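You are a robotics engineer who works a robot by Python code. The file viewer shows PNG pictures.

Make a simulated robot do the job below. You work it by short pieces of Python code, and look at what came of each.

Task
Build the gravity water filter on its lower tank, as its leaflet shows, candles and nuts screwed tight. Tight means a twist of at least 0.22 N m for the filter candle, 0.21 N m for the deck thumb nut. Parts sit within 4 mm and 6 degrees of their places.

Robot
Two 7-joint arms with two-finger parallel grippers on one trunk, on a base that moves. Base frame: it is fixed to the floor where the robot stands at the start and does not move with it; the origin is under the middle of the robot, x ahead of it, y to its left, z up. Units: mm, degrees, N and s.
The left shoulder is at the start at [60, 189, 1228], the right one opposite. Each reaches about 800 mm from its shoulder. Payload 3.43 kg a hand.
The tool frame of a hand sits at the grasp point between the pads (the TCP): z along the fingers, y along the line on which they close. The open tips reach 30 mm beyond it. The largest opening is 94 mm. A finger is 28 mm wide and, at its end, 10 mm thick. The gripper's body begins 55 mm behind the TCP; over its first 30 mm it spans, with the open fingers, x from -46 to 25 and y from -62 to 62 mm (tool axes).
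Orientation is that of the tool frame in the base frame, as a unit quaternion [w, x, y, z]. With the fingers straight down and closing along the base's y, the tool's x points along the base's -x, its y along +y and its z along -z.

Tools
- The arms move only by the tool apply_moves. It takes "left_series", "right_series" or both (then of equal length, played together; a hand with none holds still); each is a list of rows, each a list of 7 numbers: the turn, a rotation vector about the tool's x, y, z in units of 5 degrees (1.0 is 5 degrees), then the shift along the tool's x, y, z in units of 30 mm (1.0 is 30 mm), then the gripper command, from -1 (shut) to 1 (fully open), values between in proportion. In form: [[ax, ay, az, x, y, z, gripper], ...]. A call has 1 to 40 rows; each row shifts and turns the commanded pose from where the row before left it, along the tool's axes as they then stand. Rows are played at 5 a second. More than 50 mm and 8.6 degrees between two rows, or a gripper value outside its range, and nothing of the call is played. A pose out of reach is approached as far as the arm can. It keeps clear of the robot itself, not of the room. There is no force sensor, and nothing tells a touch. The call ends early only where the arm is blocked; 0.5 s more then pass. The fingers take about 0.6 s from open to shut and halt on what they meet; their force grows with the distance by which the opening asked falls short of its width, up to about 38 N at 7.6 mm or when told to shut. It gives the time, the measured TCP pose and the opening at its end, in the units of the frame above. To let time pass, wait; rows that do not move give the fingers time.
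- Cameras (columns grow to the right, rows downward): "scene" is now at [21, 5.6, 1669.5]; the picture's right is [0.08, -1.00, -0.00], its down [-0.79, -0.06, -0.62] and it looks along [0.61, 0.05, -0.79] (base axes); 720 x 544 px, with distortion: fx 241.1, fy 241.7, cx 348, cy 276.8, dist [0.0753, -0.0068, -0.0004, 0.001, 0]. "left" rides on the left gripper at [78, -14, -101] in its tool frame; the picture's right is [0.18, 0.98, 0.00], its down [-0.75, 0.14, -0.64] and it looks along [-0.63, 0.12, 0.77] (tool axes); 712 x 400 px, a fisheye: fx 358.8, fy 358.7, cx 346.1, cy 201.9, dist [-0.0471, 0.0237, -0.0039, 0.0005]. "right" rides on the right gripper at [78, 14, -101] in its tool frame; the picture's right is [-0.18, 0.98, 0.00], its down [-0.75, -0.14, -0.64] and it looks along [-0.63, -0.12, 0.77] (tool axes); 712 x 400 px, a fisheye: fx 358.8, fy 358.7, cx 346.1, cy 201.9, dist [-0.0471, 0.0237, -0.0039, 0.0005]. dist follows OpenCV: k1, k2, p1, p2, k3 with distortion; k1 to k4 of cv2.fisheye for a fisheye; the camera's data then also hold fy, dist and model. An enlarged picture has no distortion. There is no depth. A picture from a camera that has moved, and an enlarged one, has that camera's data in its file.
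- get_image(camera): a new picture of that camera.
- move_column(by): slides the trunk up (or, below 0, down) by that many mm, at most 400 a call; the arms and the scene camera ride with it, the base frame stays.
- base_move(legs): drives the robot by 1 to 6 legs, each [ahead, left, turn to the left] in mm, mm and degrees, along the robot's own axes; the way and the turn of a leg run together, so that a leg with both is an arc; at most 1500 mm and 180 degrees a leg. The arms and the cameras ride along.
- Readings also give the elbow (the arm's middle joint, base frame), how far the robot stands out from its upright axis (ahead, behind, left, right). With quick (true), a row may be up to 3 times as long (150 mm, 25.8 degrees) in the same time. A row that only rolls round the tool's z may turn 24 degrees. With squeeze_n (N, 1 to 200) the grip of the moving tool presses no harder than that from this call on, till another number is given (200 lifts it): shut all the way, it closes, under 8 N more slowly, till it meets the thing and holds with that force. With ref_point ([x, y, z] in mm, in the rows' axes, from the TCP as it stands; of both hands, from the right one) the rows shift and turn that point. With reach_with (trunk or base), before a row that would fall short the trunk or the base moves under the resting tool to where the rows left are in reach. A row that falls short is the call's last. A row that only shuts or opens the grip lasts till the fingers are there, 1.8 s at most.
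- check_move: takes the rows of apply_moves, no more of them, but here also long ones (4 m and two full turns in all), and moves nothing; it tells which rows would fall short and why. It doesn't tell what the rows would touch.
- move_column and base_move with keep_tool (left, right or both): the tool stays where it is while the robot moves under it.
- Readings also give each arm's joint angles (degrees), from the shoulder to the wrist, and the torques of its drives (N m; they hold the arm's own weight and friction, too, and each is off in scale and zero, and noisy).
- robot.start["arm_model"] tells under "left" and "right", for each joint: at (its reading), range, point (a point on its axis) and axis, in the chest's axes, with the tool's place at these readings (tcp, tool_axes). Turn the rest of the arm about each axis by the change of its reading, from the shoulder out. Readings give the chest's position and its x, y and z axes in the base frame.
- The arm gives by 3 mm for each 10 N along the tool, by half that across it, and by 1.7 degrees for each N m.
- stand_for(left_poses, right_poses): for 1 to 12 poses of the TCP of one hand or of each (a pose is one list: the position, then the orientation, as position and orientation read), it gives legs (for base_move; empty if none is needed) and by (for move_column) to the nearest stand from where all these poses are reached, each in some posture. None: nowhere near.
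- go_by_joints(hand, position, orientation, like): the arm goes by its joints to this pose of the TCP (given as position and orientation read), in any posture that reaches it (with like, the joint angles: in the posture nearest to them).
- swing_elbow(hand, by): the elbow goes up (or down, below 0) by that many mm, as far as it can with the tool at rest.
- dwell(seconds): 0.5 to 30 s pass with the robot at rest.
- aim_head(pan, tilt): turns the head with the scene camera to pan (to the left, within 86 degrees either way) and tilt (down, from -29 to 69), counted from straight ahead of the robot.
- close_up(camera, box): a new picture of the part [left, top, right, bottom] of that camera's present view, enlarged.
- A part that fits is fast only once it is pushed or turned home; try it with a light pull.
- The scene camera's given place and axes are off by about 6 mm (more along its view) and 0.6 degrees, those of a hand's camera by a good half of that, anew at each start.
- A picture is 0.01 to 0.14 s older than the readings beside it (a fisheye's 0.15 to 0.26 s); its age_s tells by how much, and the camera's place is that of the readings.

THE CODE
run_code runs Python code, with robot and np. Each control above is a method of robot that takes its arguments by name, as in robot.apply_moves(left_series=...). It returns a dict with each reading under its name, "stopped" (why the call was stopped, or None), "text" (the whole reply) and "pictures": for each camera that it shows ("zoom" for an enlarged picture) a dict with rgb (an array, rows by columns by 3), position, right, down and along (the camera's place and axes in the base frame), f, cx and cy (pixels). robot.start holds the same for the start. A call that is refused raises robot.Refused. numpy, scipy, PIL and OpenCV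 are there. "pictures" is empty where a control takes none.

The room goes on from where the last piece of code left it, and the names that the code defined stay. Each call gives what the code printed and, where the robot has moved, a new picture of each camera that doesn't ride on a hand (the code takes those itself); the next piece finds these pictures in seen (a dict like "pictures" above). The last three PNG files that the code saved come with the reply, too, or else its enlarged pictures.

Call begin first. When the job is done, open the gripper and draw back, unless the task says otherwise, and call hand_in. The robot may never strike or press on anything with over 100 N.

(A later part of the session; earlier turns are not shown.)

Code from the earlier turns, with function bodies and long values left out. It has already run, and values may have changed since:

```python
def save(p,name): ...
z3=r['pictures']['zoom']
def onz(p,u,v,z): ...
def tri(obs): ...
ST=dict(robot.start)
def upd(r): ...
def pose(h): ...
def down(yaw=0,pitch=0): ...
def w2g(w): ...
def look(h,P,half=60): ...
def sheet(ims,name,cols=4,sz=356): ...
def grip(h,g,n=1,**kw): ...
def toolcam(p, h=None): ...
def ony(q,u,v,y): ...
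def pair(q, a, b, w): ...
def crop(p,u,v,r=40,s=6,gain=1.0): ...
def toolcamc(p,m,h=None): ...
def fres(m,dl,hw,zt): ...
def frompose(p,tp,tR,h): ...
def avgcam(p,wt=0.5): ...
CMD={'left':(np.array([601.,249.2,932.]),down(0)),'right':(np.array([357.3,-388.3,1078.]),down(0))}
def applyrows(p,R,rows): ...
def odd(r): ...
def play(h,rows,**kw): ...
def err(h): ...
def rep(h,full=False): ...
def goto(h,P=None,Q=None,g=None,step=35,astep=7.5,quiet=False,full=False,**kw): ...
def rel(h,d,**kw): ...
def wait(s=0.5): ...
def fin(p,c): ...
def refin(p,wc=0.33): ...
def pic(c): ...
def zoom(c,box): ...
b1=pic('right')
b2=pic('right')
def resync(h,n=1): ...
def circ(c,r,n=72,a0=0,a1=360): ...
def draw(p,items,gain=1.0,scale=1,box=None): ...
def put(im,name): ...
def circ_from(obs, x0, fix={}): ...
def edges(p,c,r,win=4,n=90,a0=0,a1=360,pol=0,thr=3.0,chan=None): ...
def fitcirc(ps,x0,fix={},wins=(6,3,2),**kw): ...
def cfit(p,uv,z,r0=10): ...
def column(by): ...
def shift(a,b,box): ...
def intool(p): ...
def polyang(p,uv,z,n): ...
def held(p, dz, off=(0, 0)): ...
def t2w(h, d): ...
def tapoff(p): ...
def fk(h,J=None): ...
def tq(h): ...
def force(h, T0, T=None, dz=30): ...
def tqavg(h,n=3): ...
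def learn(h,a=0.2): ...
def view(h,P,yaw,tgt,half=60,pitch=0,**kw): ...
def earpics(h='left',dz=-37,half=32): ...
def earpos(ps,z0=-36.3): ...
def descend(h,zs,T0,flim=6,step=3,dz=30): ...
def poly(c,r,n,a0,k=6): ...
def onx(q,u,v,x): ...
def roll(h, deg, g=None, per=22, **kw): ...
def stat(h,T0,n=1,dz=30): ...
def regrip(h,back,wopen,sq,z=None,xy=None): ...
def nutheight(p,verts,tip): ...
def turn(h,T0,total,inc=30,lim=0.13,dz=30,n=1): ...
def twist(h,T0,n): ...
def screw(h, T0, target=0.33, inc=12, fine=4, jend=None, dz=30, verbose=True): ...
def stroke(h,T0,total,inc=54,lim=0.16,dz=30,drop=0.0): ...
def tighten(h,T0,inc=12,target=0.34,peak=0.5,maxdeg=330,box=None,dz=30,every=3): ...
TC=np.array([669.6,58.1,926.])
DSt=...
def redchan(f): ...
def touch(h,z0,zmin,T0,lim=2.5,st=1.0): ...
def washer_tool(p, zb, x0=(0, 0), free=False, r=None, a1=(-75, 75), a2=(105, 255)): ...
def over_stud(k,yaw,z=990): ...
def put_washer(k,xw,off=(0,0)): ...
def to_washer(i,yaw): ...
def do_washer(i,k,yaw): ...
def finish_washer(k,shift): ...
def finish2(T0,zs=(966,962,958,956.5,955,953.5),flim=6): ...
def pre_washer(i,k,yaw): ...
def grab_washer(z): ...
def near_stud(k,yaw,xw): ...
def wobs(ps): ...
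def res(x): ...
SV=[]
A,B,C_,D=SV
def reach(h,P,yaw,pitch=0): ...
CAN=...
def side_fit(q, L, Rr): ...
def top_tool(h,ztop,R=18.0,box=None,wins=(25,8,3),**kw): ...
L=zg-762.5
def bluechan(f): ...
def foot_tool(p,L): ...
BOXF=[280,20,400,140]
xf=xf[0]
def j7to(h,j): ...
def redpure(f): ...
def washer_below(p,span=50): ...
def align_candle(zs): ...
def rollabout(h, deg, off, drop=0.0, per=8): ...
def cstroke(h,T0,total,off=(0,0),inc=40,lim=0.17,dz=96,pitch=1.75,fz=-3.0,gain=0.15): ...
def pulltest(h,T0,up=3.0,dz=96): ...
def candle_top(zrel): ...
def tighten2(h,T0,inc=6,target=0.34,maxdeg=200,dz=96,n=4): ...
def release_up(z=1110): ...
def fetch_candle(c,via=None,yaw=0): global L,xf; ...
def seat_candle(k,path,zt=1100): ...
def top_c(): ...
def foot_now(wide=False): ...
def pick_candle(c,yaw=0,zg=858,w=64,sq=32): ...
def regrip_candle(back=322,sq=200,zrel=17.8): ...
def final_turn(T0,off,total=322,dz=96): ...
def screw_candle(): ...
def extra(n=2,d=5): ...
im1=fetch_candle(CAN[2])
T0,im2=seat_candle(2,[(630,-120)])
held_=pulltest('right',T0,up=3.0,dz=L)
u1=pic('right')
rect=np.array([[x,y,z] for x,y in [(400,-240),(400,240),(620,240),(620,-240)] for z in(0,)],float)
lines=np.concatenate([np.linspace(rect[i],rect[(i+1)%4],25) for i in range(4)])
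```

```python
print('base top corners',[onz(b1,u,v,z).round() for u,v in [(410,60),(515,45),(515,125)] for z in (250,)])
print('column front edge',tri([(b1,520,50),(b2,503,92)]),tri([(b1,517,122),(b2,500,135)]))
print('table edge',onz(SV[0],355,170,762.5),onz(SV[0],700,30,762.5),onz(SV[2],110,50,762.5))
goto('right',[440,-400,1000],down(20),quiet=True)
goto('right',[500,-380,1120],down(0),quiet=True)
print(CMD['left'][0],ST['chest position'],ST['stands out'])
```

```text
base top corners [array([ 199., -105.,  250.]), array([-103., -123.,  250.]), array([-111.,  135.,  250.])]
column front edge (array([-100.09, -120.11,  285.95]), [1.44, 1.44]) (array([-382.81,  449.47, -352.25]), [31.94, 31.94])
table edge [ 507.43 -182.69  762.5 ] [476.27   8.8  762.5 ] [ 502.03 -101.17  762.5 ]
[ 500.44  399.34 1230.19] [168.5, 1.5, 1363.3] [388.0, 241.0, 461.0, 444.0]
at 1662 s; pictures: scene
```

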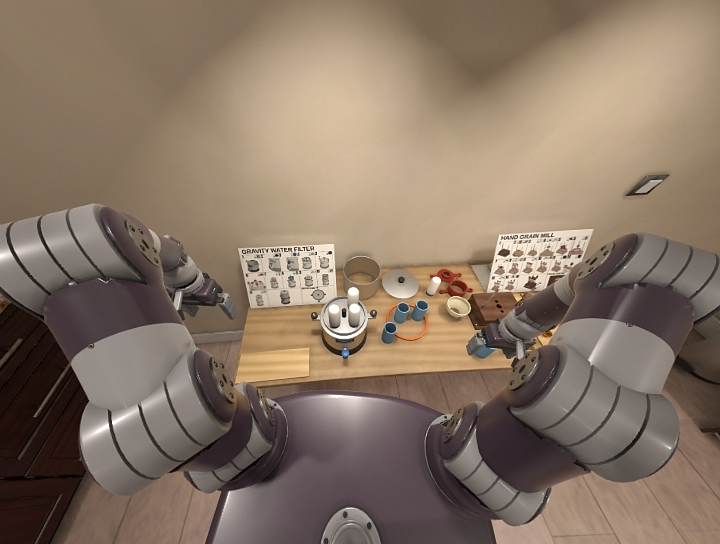

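```python
goto('left',[440,430,1260],quiet=True,g=1); goto('right',[500,-380,1180],quiet=True)
r=upd(robot.base_move(legs=[[195,0,0]])); print(odd(r),ST['robot x, y, heading'],ST['chest position'])
wait(1)
for h in CMD: learn(h,1.0); rep(h,True)
column(-130)
for P in ([930,-361,858],[975,-214,815],[835,-20,900],[664,-138,850],[632,-532,850],[702,99,1165],[702,99,1030]): print(P,reach('right',P,0))
```

```text
[] [363.7, 1.3, 0.0] [364.2, 0.6, 1369.7]
left t 1667.2 cmd [ 634.3  428.9 1259.4] yaw -0.5 err [-0.   0.2  0.2] [0. 0. 0.] w 94.0 T [0.69, -7.12, -9.13, -4.43, -0.04, 0.05, 0.0] J [48.6, -3.7, 38.4, 102.2, 0.1, 42.7, -49.1]
right t 1667.2 cmd [ 688.5 -380.5 1179.8] yaw -0.3 err [-0.1 -0.8 -0.5] [-0. -0.  0.] w 93.6 T [-0.38, -12.91, -12.15, -4.64, -0.11, 0.01, 0.02] J [35.9, 9.3, 39.1, 102.8, 0.3, 28.5, -36.0]
[] [-812.0, 178.0]
left [0.15 0.02 0.3 ]
right [-0.39 -0.52  0.53]
[930, -361, 858] every row is in reach
[975, -214, 815] right hand would fall short: row 5 (row 5: joint 6 at its end (1 is at the shoulder); short by 5.0 mm and 0.0 degrees; the last pose is in reach with the trunk moved by -50.0 mm; with reach_with the robot looks for a place from which the rows are in reach)
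[835, -20, 900] every row is in reach
[664, -138, 850] every row is in reach
[632, -532, 850] every row is in reach
[702, 99, 1165] every row is in reach
[702, 99, 1030] every row is in reach
at 1670 s; pictures: scene
```

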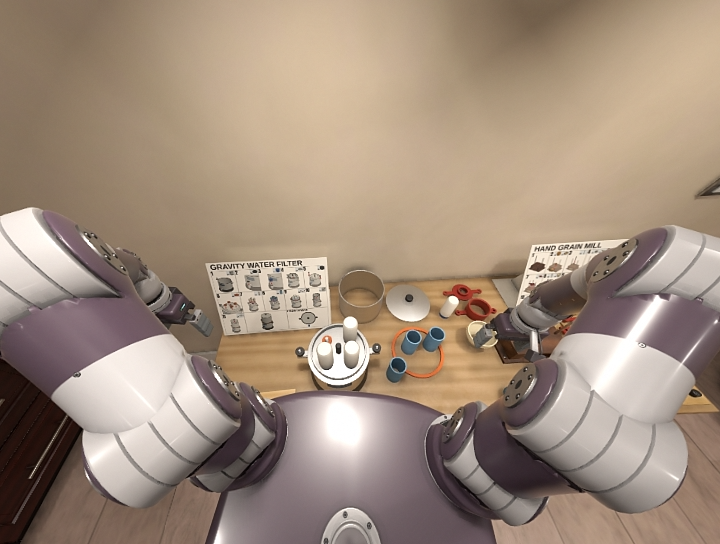

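```python
print(reach('right',[930,-361,925],0)); print(reach('right',[860,-361,980],0))
r=goto('right',[860,-361,980],down(0),g=1,full=True); wait(); print(learn('right',0.5))
v=look('right',[930,-361,800],140)
put(draw(v,[circ([930,-361,762.5],21),circ([930,-361,876.3],18)]),'a.png')
```

```text
every row is in reach
every row is in reach
right t 1672.1 cmd [ 860. -361.  980.] yaw 0.0 err [0.1 1.3 0.2] [ 0.1 -0.1  0.2] w 93.6 T [-0.58, -20.11, -14.53, -5.72, -0.1, 0.13, 0.06] J [21.5, 43.4, 28.7, 68.2, 0.2, 39.6, -21.9]
[0.49 0.93 0.45]
at 1673 s; pictures: scene, a.png
```

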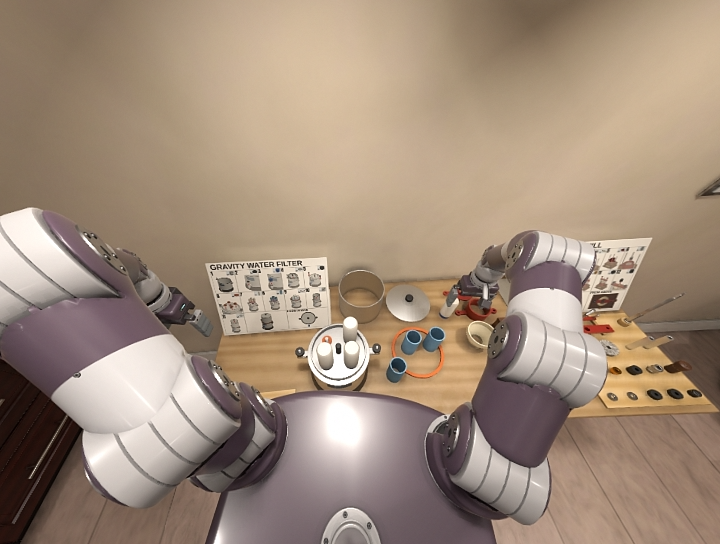

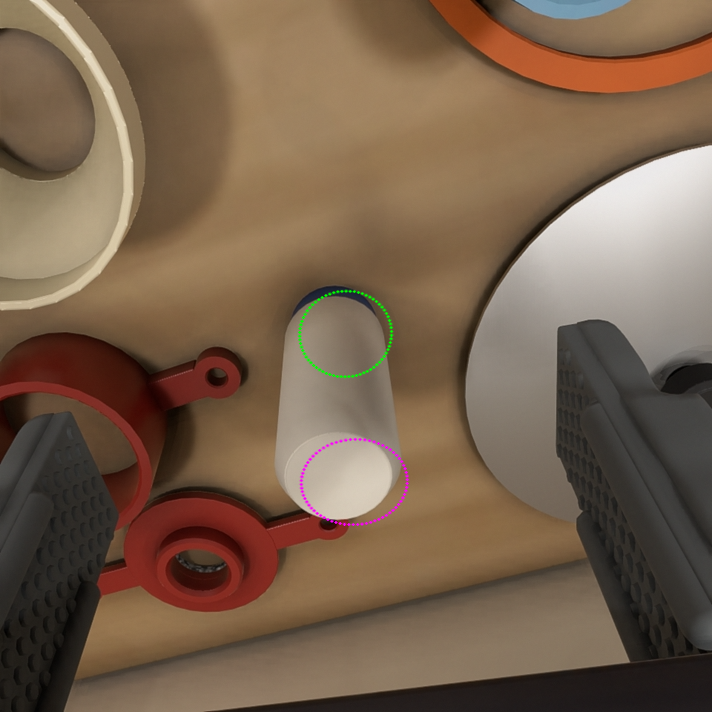

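```python
c4=onz(v,338,476,876.3); print(c4)
goto('right',[900,c4[1],935],quiet=True,g=w2g(64))
im1=fetch_candle(c4)
for P in ([c4[0]-10,c4[1],925],[860,-361,990],[770,-370,1070],[700,-260,1170]):
    r=goto('right',P,quiet=True); assert not r['bad']
wait(); print(learn('right',0.5))
S=DSt[0]
r=goto('right',[*S[:2],1170],quiet=True); assert not r['bad']; wait(); print(learn('right',0.5))
f1=zoom('right',BOXF); print('foot',foot_tool(f1,L))
j7to('right',-160); print(learn('right',0.4)); rep('right',True)
p=zoom('right',[250,0,430,180])
sheet([im1,draw(p,[circ([*S[:2],932.2],16),circ(S,5)]+[circ([*DSt[k][:2],1047.8],18) for k in(1,2,3)])],'a.png',2,712)
```

```text
[ 925.96 -365.73  876.3 ]
foot [  -0.07    0.57 -162.52   21.  ] 0.06 62
foot [   0.78   -0.52 -132.02   21.  ] 0.06 62
foot [   0.98   -0.12 -111.48   21.  ] 0.06 62
weight [-0.    0.06  2.6 ]
foot [ -0.64   0.11 -94.85  21.  ] 0.1 61 L 94.85000000000002
[1.43 0.89 0.33]
[ 0.52  0.52 -1.55]
foot (array([ -0.68,   0.16, -94.85,  21.  ]), 0.08, 62)
[-1.57 -0.99 -0.22]
right t 1697.2 cmd [ 701.3   99.3 1169.1] yaw -154.4 err [-1.5  0.7 -1.5] [-0.   0.1 -0.1] w 42.9 T [-0.34, -16.27, -14.39, -6.82, -0.08, -0.01, 0.0] J [-45.8, 14.4, 22.7, 90.0, 0.1, 53.0, -159.8]
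at 1697 s; pictures: scene, a.png
```

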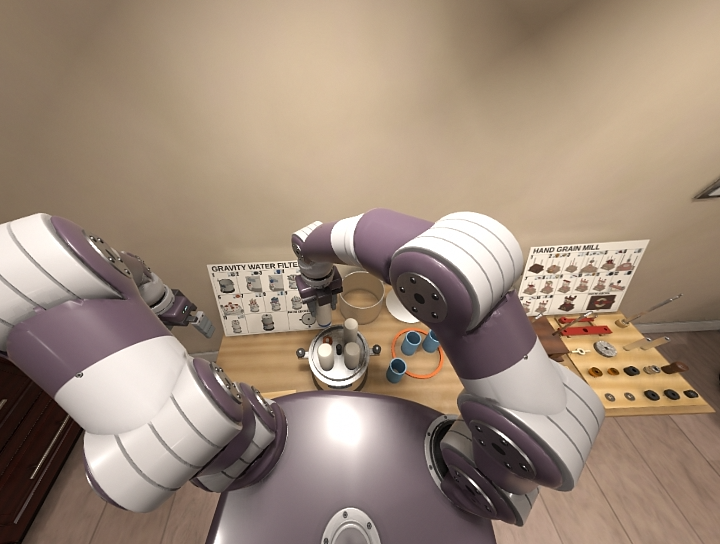

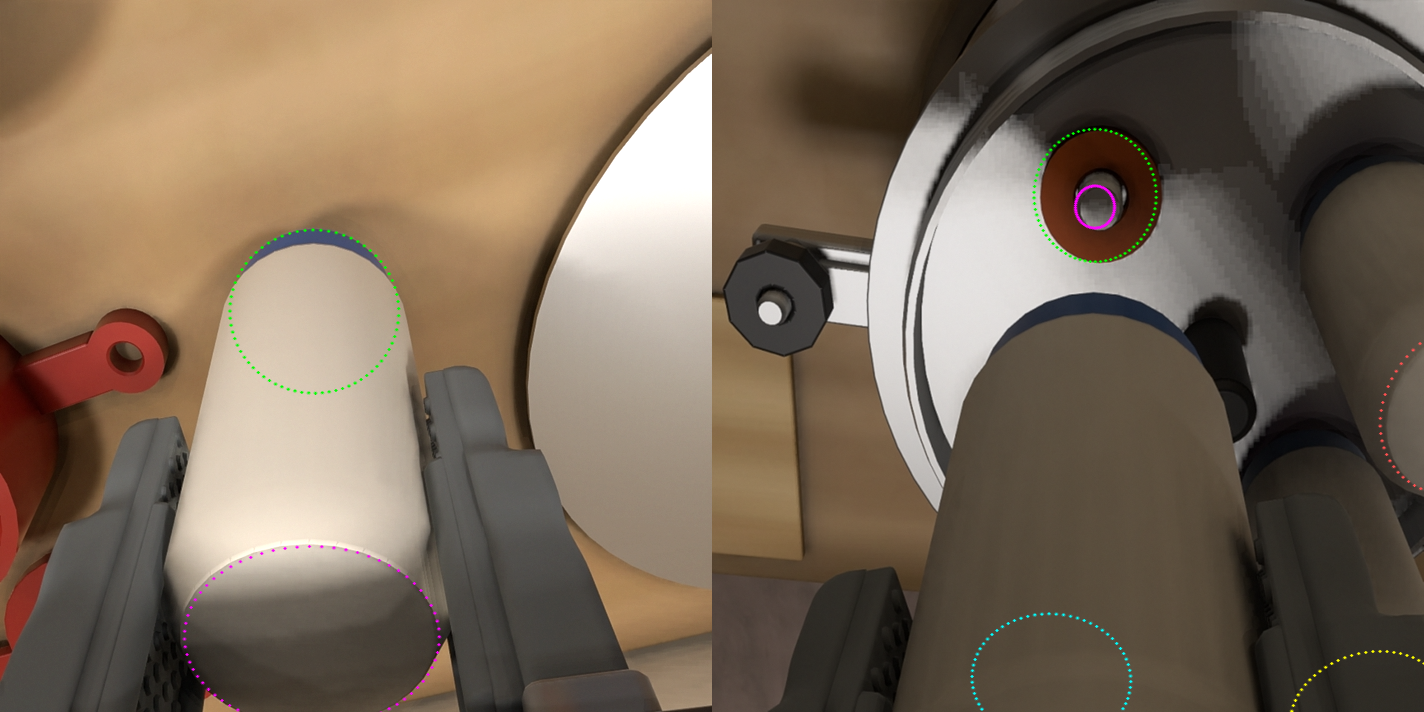

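```python
P=np.r_[S[:2],941.8+L+35]-t2w('right',[xf[0],xf[1]-0.7,0]); goto('right',P,step=15,quiet=True); wait(); print(learn('right',0.3))
xf0=xf.copy(); xf=xf0+[0,0.7,0,0]
p=align_candle([941.8+L+22,941.8+L+14,941.8+L+3]); xf=xf0
T0=tqavg('right',3); zc=941.8+L
descend('right',zc+np.array([1,-0.5,-2,-3.5,-5,-6.5]),T0,flim=3.5,dz=L)
print('foot at',pose('right')[0][2]-L)
hit,done=cstroke('right',T0,322,off=xf[:2],dz=L,fz=-4)
held_=pulltest('right',T0,up=3.0,dz=L); print(held_)
put(draw(intool(zoom('right',[230,0,490,260])),[circ(xf,21)],gain=1.3),'a.png')
```

```text
[-0.63  0.   -0.47]
washer [  -1.12    0.68 -139.09   16.06] 0.03 52 d [-0.48 -0.13]
washer [  -0.37    0.09 -126.34   16.06] 0.03 52 d [ 0.27 -0.71]
washer [  -0.15    0.86 -118.54   16.06] 0.03 31 d [0.48 0.05]
z 1037.7 F [-0.3  0.1 -0.3] T7 0.00 err [-0.5 -0.8 -1.2] [-0.2 -0.2  0.4] w 42.9
z 1036.2 F [-0.1  0.   0.1] T7 -0.01 err [-0.4  1.  -1.2] [-0.2 -0.2  0.4] w 42.9
z 1034.7 F [-0.7  0.4  1.2] T7 -0.00 err [0.1 0.1 0. ] [-0.1  0.   0.4] w 42.9
z 1033.2 F [-1.6  0.8 -5.9] T7 -0.03 err [0.1 0.1 1.5] [-0.1  0.   0.4] w 42.9
foot at 939.85
[(-120, 0.05, [-3, 2, -1], 1033.3, 42.9), (-80, -0.01, [0, 0, -1], 1033.1, 42.9), (-40, -0.01, [0, 0, -2], 1032.7, 42.9), (0, 0.03, [-3, 0, 1], 1032.5, 42.9), (41, 0.02, [0, 2, -1], 1032.4, 42.9), (81, -0.01, [0, 0, -2], 1032.7, 42.9), (120, 0.04, [0, 2, -1], 1032.5, 42.9), (160, 0.03, [0, 0, -1], 1031.6, 42.9), (162, 0.03, [0, 0, -2], 1031.6, 42.9)]
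pull [ 1.5 -0.9 10. ] rose 0.0
True
at 1728 s; pictures: scene, a.png
```

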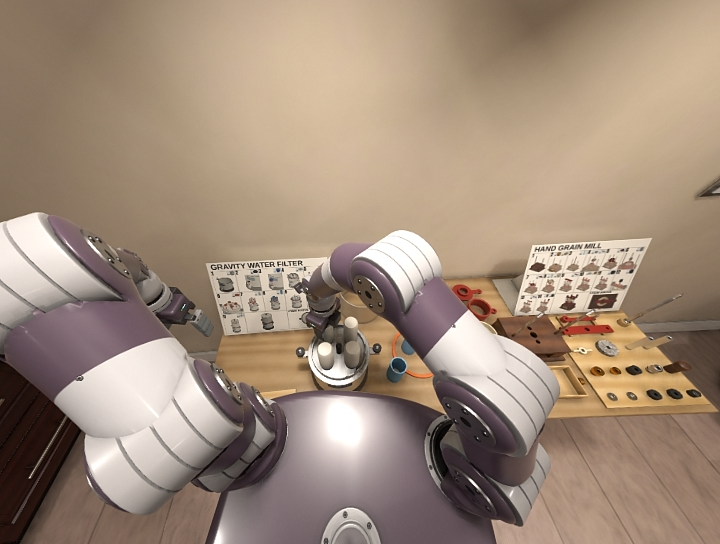

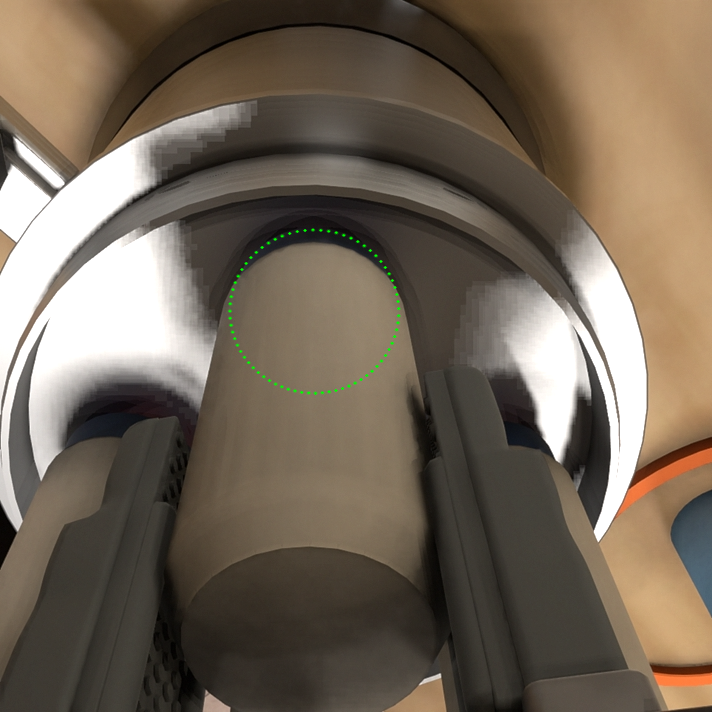

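```python
print(screw_candle()); print(pose('right')[0]); save(zoom('right',[230,0,490,260]),'a.png')
```

```text
top [-0.32 -0.49 19.59 18.  ] 0.03 73 top z 1052.0 True
[(-120, 0.03, [0, 2, 2], 1033.7, 43.4), (-80, 0.03, [0, 3, 1], 1033.5, 43.4), (-41, 0.03, [1, -2, 0], 1034.7, 43.4), (0, -0.0, [2, -1, 1], 1034.6, 43.4), (39, 0.02, [1, -3, 4], 1033.8, 43.4), (80, 0.0, [0, 0, 1], 1033.6, 43.2), (120, 0.04, [0, -1, 7], 1033.2, 43.5), (160, -0.04, [0, -1, 2], 1033.0, 43.5), (162, 0.07, [0, 0, 0], 1033.0, 43.5)]
top [-1.18 -0.17 18.03 18.  ] 0.03 76 top z 1049.9 True
[(-120, 0.03, [1, 0, 0], 1032.6, 43.4), (-80, -0.07, [3, -1, 5], 1032.4, 43.4), (-41, 0.02, [-1, 0, 2], 1032.3, 43.4), (-1, -0.05, [0, 0, -1], 1031.2, 43.4), (40, -0.06, [0, 0, 1], 1031.0, 43.4)]
[(50, -0.04, -0.12, [-2, 2, 8]), (60, 0.08, 0.06, [1, 1, -5]), (70, 0.06, -0.07, [0, 1, 2]), (80, -0.07, -0.09, [0, 1, 8]), (90, 0.01, -0.05, [1, 4, 3]), (100, -0.02, 0.05, [0, -1, 7]), (110, -0.01, -0.11, [0, 2, -6]), (120, -0.03, 0.1, [-1, -5, 3]), (130, 0.01, -0.08, [-1, 1, 4]), (140, -0.12, 0.01, [1, -1, 1]), (150, 0.06, -0.08, [0, 0, 0]), (160, -0.06, -0.1, [1, 2, 3])]
top [-0.42  0.49 17.2  18.  ] 0.03 75 top z 1048.5 True
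[(-150, -0.06, -0.08, [-2, -1, 4]), (-140, -0.06, -0.12, [-2, -1, 4]), (-131, 0.06, 0.0, [-1, 1, 0]), (-120, 0.02, -0.06, [-2, 2, 4]), (-110, -0.17, -0.08, [1, -1, 2]), (-100, 0.14, -0.13, [-3, 0, 4]), (-90, 0.15, -0.0, [0, 0, 1]), (-80, -0.01, -0.12, [0, 2, -1]), (-70, 0.16, -0.0, [0, 0, 1]), (-60, 0.21, 0.02, [0, 0, 2]), (-54, 0.27, 0.03, [0, 0, 1]), (-48, 0.29, 0.07, [0, 0, 2]), (-42, 0.36, 0.02, [1, 3, 2]), (-36, 0.06, -0.05, [0, 3, -1]), (-27, 0.26, 0.12, [-1, 0, 2]), (-20, 0.54, 0.08, [-1, 3, 2]), (-15, 0.63, 0.25, [0, 0, 1]), (-9, 0.71, 0.31, [-1, 0, 1])]
True
[ 701.8   98.  1028.8]
at 1839 s; pictures: scene, a.png
```

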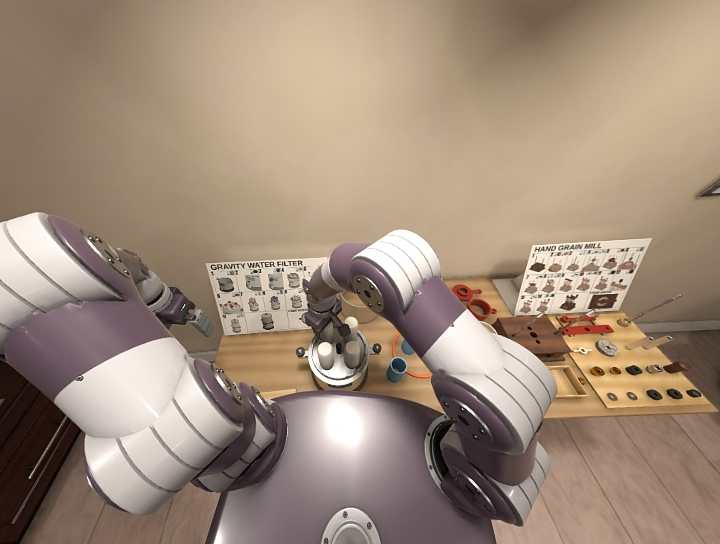

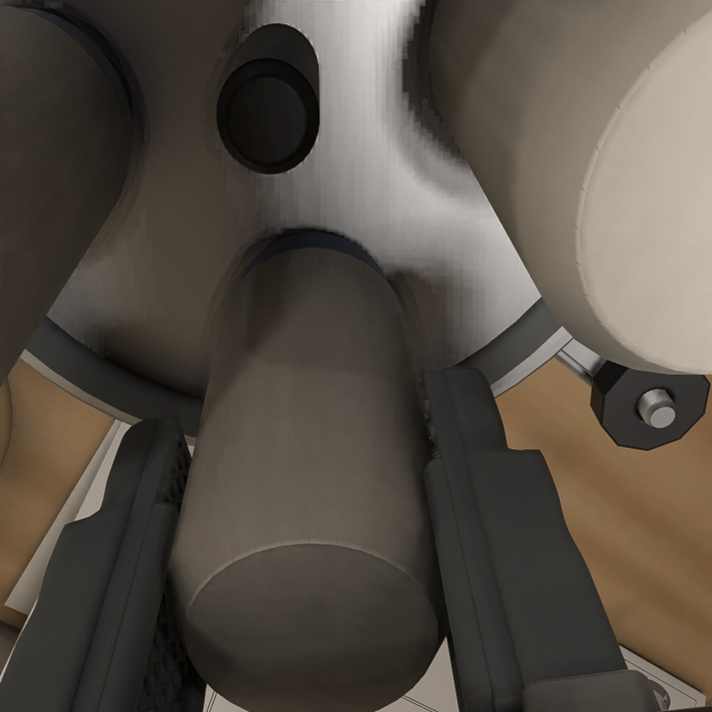

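```python
release_up(1130)
print('rod',onz(z3,628,252,840),tri([(z3,700,140),(D,905-712,1305-712)]))
v=view('right',[660,50,1150],20,[*TC[:2],1020],130,g=1)
CT=[]
for k in range(4):
    x,m,n=fitcirc([v],[*DSt[k][:2],1047.7,18],{3:18.0},wins=(6,3,2),a0=110,a1=290); print(k,x,m,n); CT.append(x)
put(draw(v,[circ([*DSt[k][:2],1047.7],18,40) for k in range(4)]),'a.png')
SLV=[np.array([663.7,-138.4]),np.array([767.7,-199.6]),np.array([784.5,-284]),np.array([632.3,-531.8])]
goto('right',[664,-160,1130],down(90),quiet=True)
goto('right',[*SLV[0],1000],quiet=True,g=w2g(70)); wait(); learn('right',0.5)
goto('right',[*SLV[0],925],full=True); wait(); learn('right',0.3)
def bluech(f): return f[...,2]
def sleeve_top(ztop=863.7,wins=(20,7,3)):
    P=CMD['right'][0]; p=look('right',[P[0],P[1],ztop],110); q=intool(p); z=ztop-p['eP'][2]
    x,m,n=fitcirc([q],[0,0,z,27.1],{2:z,3:27.1},wins=wins,pol=-1,chan=bluech,thr=5)
    x2=fitcirc([q],x,{3:27.1},wins=(3,2),pol=-1,chan=bluech,thr=5)
    return x,m,n,p,x2
x,m,n,p,x2=sleeve_top(); print(x,m,n,x2)
put(draw(intool(p),[circ(x,27.1),circ(x,23.3),circ(x[:3]-[0,0,101.2],27.1)]),'b.png')
```

```text
[0.25 0.72 2.5 ]
rod [ 813.24 -557.6   840.  ] (array([ 758.35, -539.12,  965.67]), [66.0, 66.0])
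right [ 660   50 1150] 20 e [0.5 0.1 0.9] J [-44.8, 3.4, 26.6, 104.5, 0.3, 45.4, 24.3]
0 [ 699.61   98.14 1051.88   18.  ] 0.07 91
1 [ 627.44   89.7  1050.97   18.  ] 0.05 91
2 [ 637.13   16.41 1046.5    18.  ] 0.09 91
3 [ 709.29   25.51 1050.49   18.  ] 0.07 80
right t 1850.5 cmd [ 663.7 -138.4  925. ] yaw 90.1 err [ 1.7  2.4 -2.2] [-0.   0.1  0.1] w 69.6 T [-0.32, -12.6, -10.2, -1.78, -0.13, -0.07, 0.03] J [-11.8, 17.2, 56.2, 105.4, 0.9, 1.1, -79.3]
[ -1.99   2.88 -60.35  27.1 ] 0.16 83 (array([ -2.48,   3.01, -59.34,  27.1 ]), 0.04, 82)
at 1851 s; pictures: scene, a.png, b.png
```

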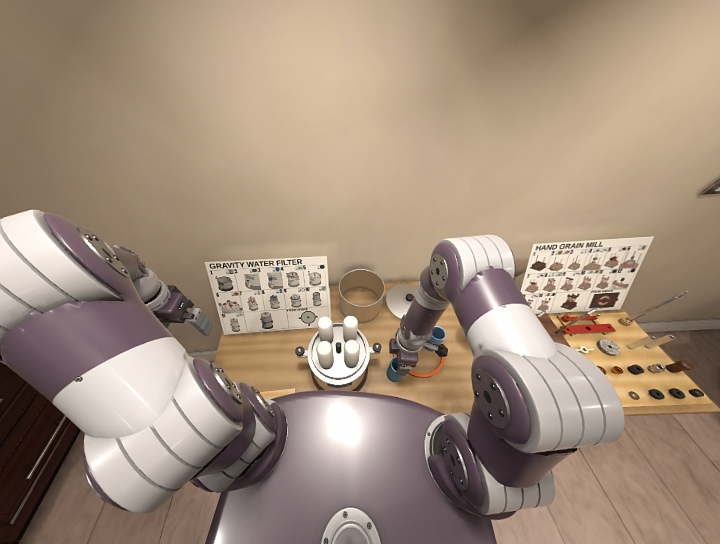

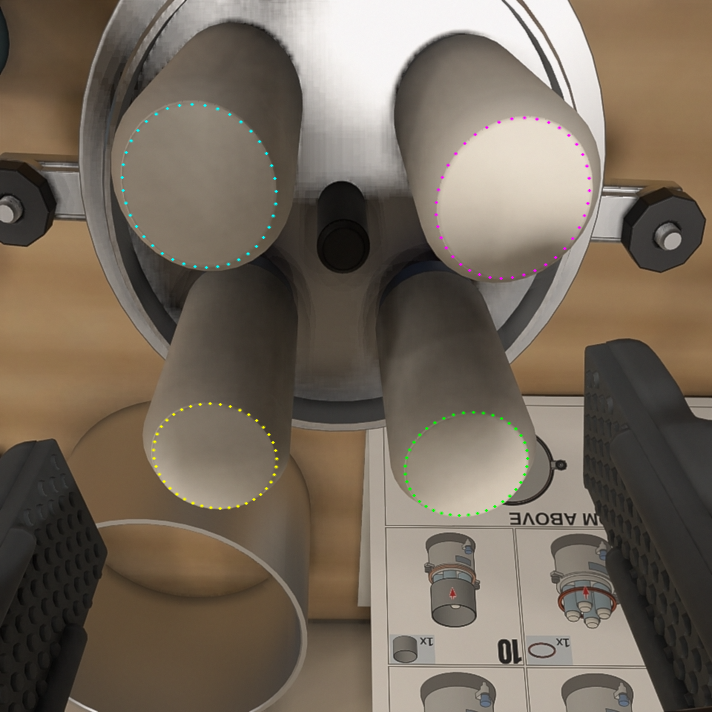

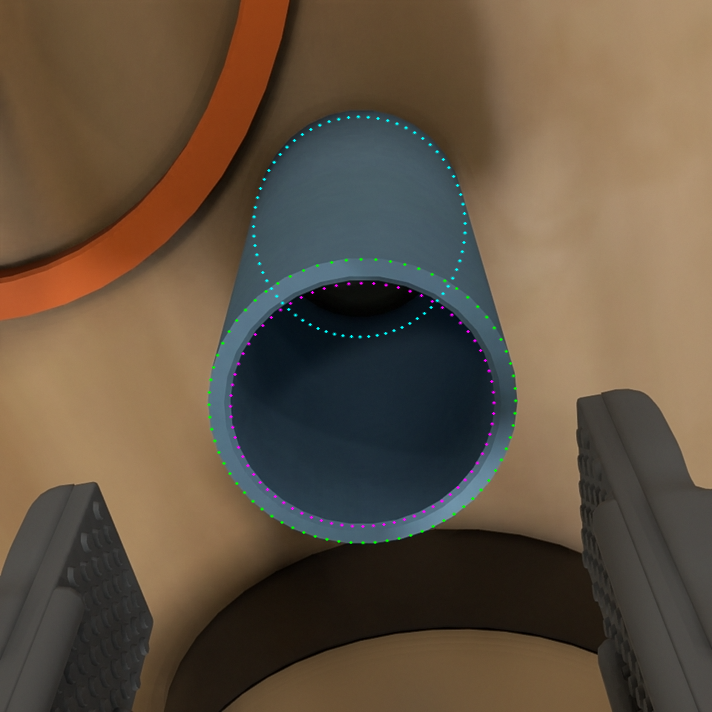

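```python
def pick_sleeve(zg=866):
    global L,xs
    for zz in (900,zg):
        x,m,n,p,x2=sleeve_top(); print('sleeve',x,m,n,x2)
        assert x2[1]<0.2 and n>40 and np.hypot(*x[:2])<8
        d=(x[:2]+x2[0][:2])/2
        P=CMD['right'][0]+t2w('right',[d[0],d[1],0]); P[2]=zz; goto('right',P,step=12,quiet=True); wait()
    T0=tqavg('right',2)
    grip('right',-1,squeeze_n=25); wait(0.5); z_=(pose('right')[0][2]+CMD['right'][0][2])/2; L=z_-762.5
    assert 51<ST['right_gripper_width']<56,ST['right_gripper_width']
    rel('right',[0,0,25],step=8,quiet=True); T=tqavg('right',2); print('weight',force('right',T0,T),'w',ST['right_gripper_width'],'L',L)
    p=zoom('right',[230,0,490,260]); q=intool(p)
    xs,m,n=fitcirc([q],[0,0,-L,27.1],{2:-L,3:27.1},wins=(14,6,3),a0=125,a1=215,pol=-1,chan=bluechan,n=60); print('foot',xs,m,n)
    return draw(q,[circ(xs,27.1),circ([0,0,863.7-z_],27.1)],gain=1.2)
def over_candle(k,yaw,via):
    zt=1047.7+L+40
    P=CMD['right'][0].copy(); P[2]=1020; r=goto('right',P,quiet=True); assert not r['bad']
    r=goto('right',[*via,zt],down(yaw),quiet=True); assert not r['bad']; wait(); learn('right',0.5)
    r=goto('right',[*DSt[k][:2],zt],quiet=True); assert not r['bad']; wait(); print(learn('right',0.5))
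    P=np.r_[DSt[k][:2],zt]-t2w('right',[xs[0],xs[1],0]); goto('right',P,quiet=True); wait(); print(learn('right',0.3))
    p=zoom('right',[270,0,410,140])
    return draw(p,[circ([*DSt[k][:2],1047.7],18),circ([*held(p,L,xs[:2])[:2],1047.7],18),circ([*DSt[k][:2],1040],22)],gain=1.2)
im1=pick_sleeve()
rel('right',[0,-25,0],quiet=True); P=CMD['right'][0].copy(); P[2]=1000; goto('right',P,quiet=True)
column(50)
im2=over_candle(0,52.25,(680,-170))
sheet([im1,im2],'a.png',2,712)
```

```text
sleeve [ -1.99   2.88 -60.35  27.1 ] 0.16 82 (array([ -2.5 ,   3.02, -59.31,  27.1 ]), 0.04, 81)
sleeve [  0.7   -0.75 -35.43  27.1 ] 0.17 50 (array([ -0.36,  -0.36, -33.95,  27.1 ]), 0.04, 54)
weight [0.13 0.14 0.23] w 53.3 L 103.1500000000002
foot [  -2.07    0.1  -103.15   27.1 ] 0.05 62
[] [-867.0, 123.0]
left [ 0.4   0.86 -1.21]
right [ 1.7   2.68 -1.  ]
[1.07 1.79 2.08]
[-0.06  0.6   1.3 ]
at 1870 s; pictures: scene, a.png
```

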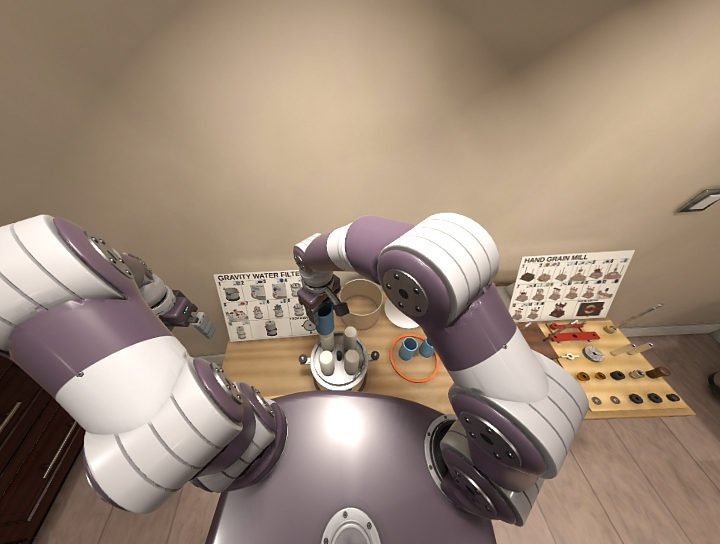

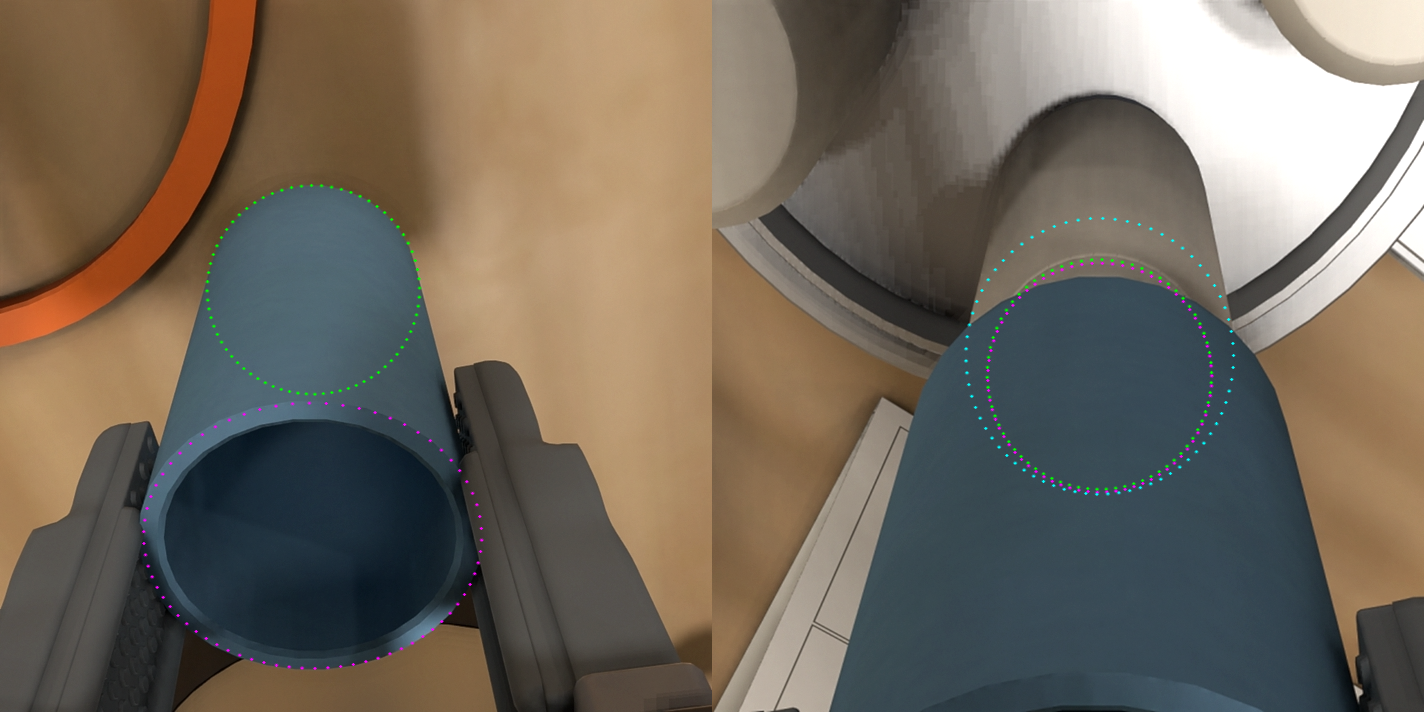

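```python
def slide(h,zs,T0,dz,flim=4,gain=0.2,step=5):
    log=[]; hit=False
    for z in zs:
        P=CMD[h][0].copy(); P[2]=z; r=goto(h,P,step=step,quiet=True); T=(tq(h)+tqavg(h,1))/2; F=force(h,T0,T,dz)
        log.append((round(float(z),1),F.round(1).tolist(),round(float(pose(h)[0][2]),1)))
        if F[2]<-flim or r['bad']: hit=True; break
        if np.hypot(*F[:2])>1.2: rel(h,np.r_[np.clip(-gain*F[:2],-1,1),0],quiet=True)
        if np.abs(F).max()<1.0: T0=0.5*T0+0.5*T
    print(log); return hit,T0
def put_sleeve(shift=(0,0)):
    P=CMD['right'][0]+t2w('right',[shift[0],shift[1],0]); P[2]=1047.7+L+6; goto('right',P,step=10,quiet=True); T0=tqavg('right',3)
    zs=[1047.7+L+d for d in (0,-4,-8,-13,-20,-35,-50,-65,-80,-95,-105,-112,-116,-119,-121,-123,-125,-127)]
    hit,T0=slide('right',zs,T0,L*0.7)
    foot=pose('right')[0][2]-L; print('foot at %.1f'%foot)
    a=zoom('right',[230,0,490,260])
    if foot>931: return False,[a]
    rel('right',[0,0,1.0],quiet=True); grip('right',w2g(64)); wait(0.5)
    P=CMD['right'][0].copy(); P[2]=1120; goto('right',P,step=15,quiet=True); wait(); print(learn('right',0.5))
    return True,[a,zoom('right',[230,0,490,260])]
ok,ims=put_sleeve((-1.5,0)); print(ok); sheet(ims,'a.png',2,712)
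```

```text
[(1150.9, [0.2, 0.2, -0.6], 1150.5), (1146.9, [-0.1, 0.0, 0.2], 1145.9), (1142.9, [-0.1, -0.5, 0.1], 1141.7), (1137.9, [-0.5, -0.4, 0.8], 1138.1), (1130.9, [0.3, 0.4, -0.3], 1131.0), (1115.9, [0.1, 0.1, 0.1], 1116.0), (1100.9, [-0.1, -0.2, -0.1], 1099.5), (1085.9, [-0.1, -0.3, 0.2], 1085.0), (1070.9, [-0.1, 0.4, 0.1], 1070.5), (1055.9, [-0.1, -0.1, -0.1], 1054.5), (1045.9, [0.3, -0.2, 0.4], 1045.2), (1038.9, [-0.2, 0.1, 0.2], 1036.8), (1034.9, [-0.0, 0.1, -0.5], 1034.2), (1031.9, [0.0, -0.0, -3.8], 1030.8), (1029.9, [-0.4, 0.8, -10.6], 1030.8)]
foot at 927.6
[ 0.46 -0.87 -3.14]
True
at 1894 s; pictures: scene, a.png
```

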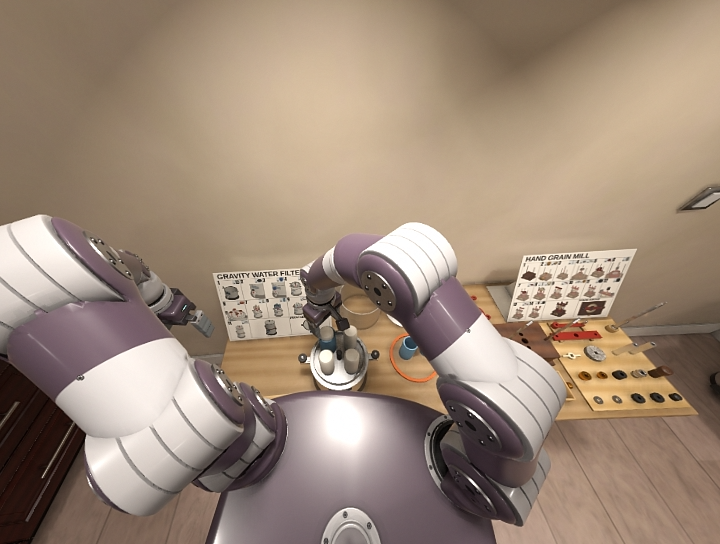

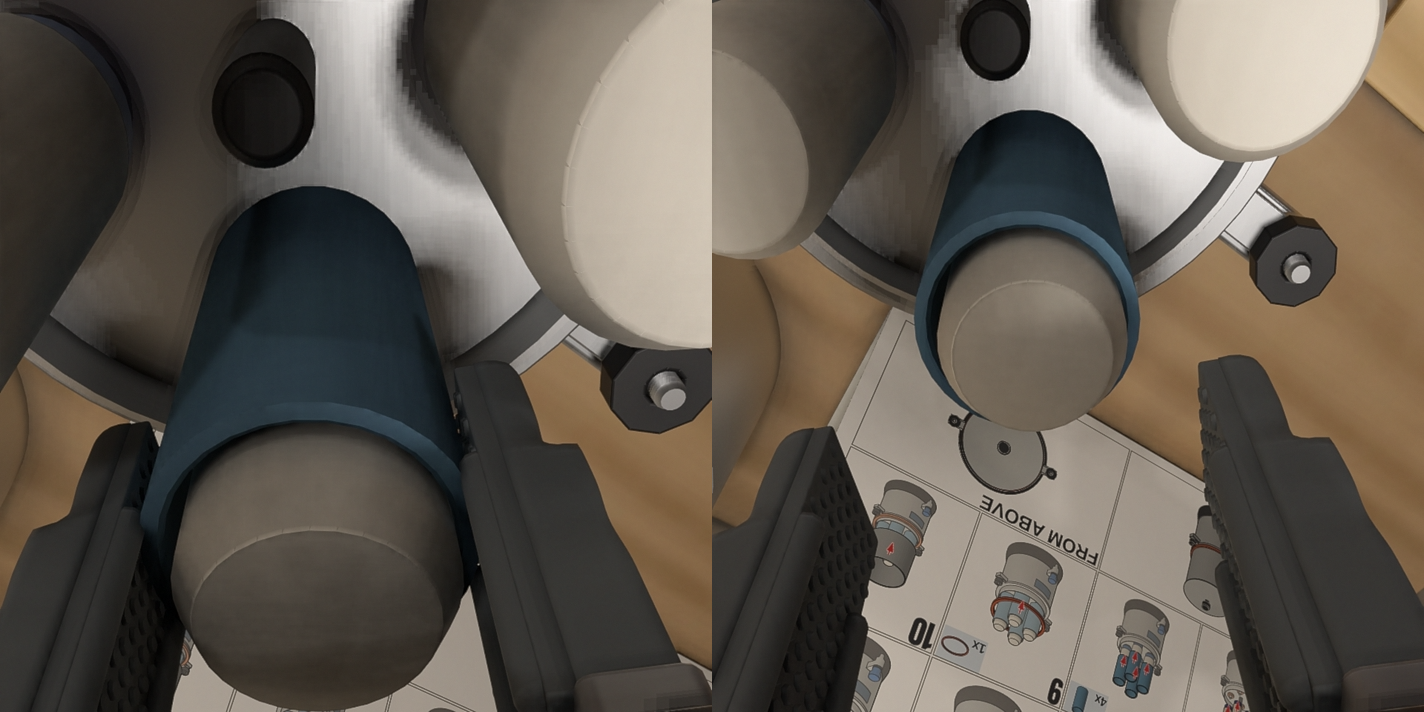

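```python
def fetch_sleeve(i,yaw):
    r=goto('right',[690,-170,1120],down(yaw),quiet=True,g=w2g(70)); assert not r['bad']
    r=goto('right',[*SLV[i],1020],quiet=True); assert not r['bad']; wait(); learn('right',0.5)
    r=goto('right',[*SLV[i],925],quiet=True); assert not r['bad']; wait(); learn('right',0.4)
    return pick_sleeve()
def do_sleeve(i,k,yaw,via):
    im1=fetch_sleeve(i,yaw); xs[0]+=1.0
    im2=over_candle(k,52.25,via)
    ok,ims=put_sleeve((-0.5,0)); print(ok)
    sheet([im1,im2]+ims,'a.png',2,500); return ok
ok=do_sleeve(1,3,90,(700,-170))
```

```text
sleeve [ -1.22   1.51 -59.17  27.1 ] 0.08 87 (array([ -1.49,   1.57, -58.64,  27.1 ]), 0.06, 87)
sleeve [  0.91  -0.65 -36.28  27.1 ] 0.23 69 (array([  0.05,  -0.39, -34.95,  27.1 ]), 0.05, 71)
weight [0.09 0.01 0.44] w 53.2 L 102.85000000000036
foot [  -2.98   -0.38 -102.85   27.1 ] 0.05 62
[-0.36  1.43 -0.04]
[-0.96  0.44 -0.11]
[(1150.6, [0.1, 0.1, -0.2], 1151.4), (1146.6, [-0.0, 0.0, 0.2], 1147.4), (1142.6, [0.0, -0.1, -0.1], 1141.8), (1137.6, [-0.3, -0.1, 1.1], 1137.1), (1130.6, [0.1, -0.1, 0.4], 1130.5), (1115.6, [-0.2, 0.0, 0.1], 1114.9), (1100.6, [0.0, -0.2, 0.4], 1100.8), (1085.6, [-0.1, 0.2, -0.3], 1087.0), (1070.6, [-0.1, 0.1, -0.6], 1070.7), (1055.6, [-0.1, -0.1, 0.3], 1055.5), (1045.6, [-0.2, -0.1, 1.1], 1044.8), (1038.6, [-0.3, 0.0, 0.8], 1039.0), (1034.6, [-0.1, -0.1, 0.7], 1034.6), (1031.6, [-0.2, -0.1, 0.4], 1032.7), (1029.6, [0.2, 1.2, -3.9], 1032.0), (1027.6, [0.5, 1.8, -10.8], 1031.8)]
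foot at 928.9
[ 1.07 -1.12  0.85]
True
at 1942 s; pictures: scene, a.png
```

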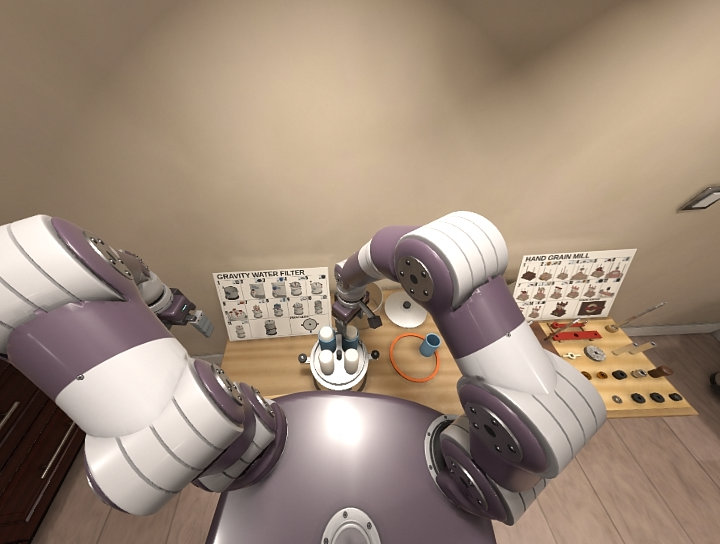

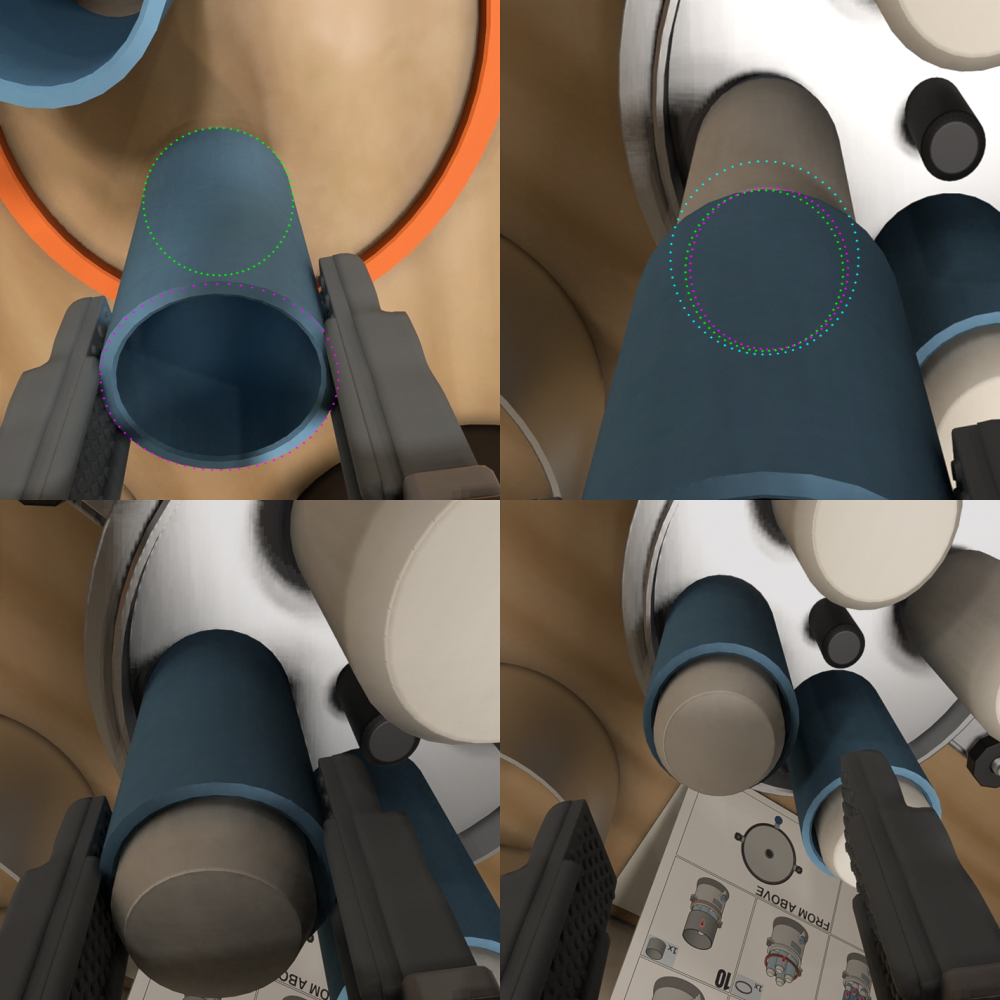

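```python
ok=do_sleeve(2,1,60,(700,-200))
```

```text
sleeve [  1.03  -1.98 -60.53  27.1 ] 0.11 92 (array([  0.74,  -1.92, -59.94,  27.1 ]), 0.04, 91)
sleeve [ -0.29   0.22 -36.71  27.1 ] 0.27 77 (array([ -1.17,   0.29, -35.16,  27.1 ]), 0.05, 86)
weight [0.15 0.08 0.33] w 53.2 L 102.80000000000018
foot [  -0.69    0.08 -102.8    27.1 ] 0.05 62
[ 0.75  0.64 -0.89]
[ 0.98 -0.88 -0.25]
[(1150.5, [0.2, 0.0, -0.5], 1149.0), (1146.5, [-0.1, 0.1, 0.3], 1146.0), (1142.5, [-0.5, -0.9, 0.5], 1142.1), (1137.5, [-0.9, -1.5, -0.9], 1137.7), (1130.5, [-0.1, -0.7, 0.6], 1129.9), (1115.5, [-0.0, 0.4, 0.1], 1115.0), (1100.5, [-0.4, 0.3, -0.2], 1098.7), (1085.5, [0.1, -0.5, 0.4], 1084.9), (1070.5, [-0.7, -1.8, -1.6], 1070.5), (1055.5, [-0.1, 0.0, 0.7], 1056.8), (1045.5, [-0.6, -1.3, -1.1], 1045.6), (1038.5, [0.1, 0.1, 0.2], 1038.7), (1034.5, [-0.0, -0.5, 0.4], 1033.3), (1031.5, [0.3, 0.6, -1.2], 1031.6), (1029.5, [0.7, 1.2, -6.9], 1031.2)]
foot at 928.4
[-1.87 -1.72 -0.78]
True
at 1990 s; pictures: scene, a.png
```

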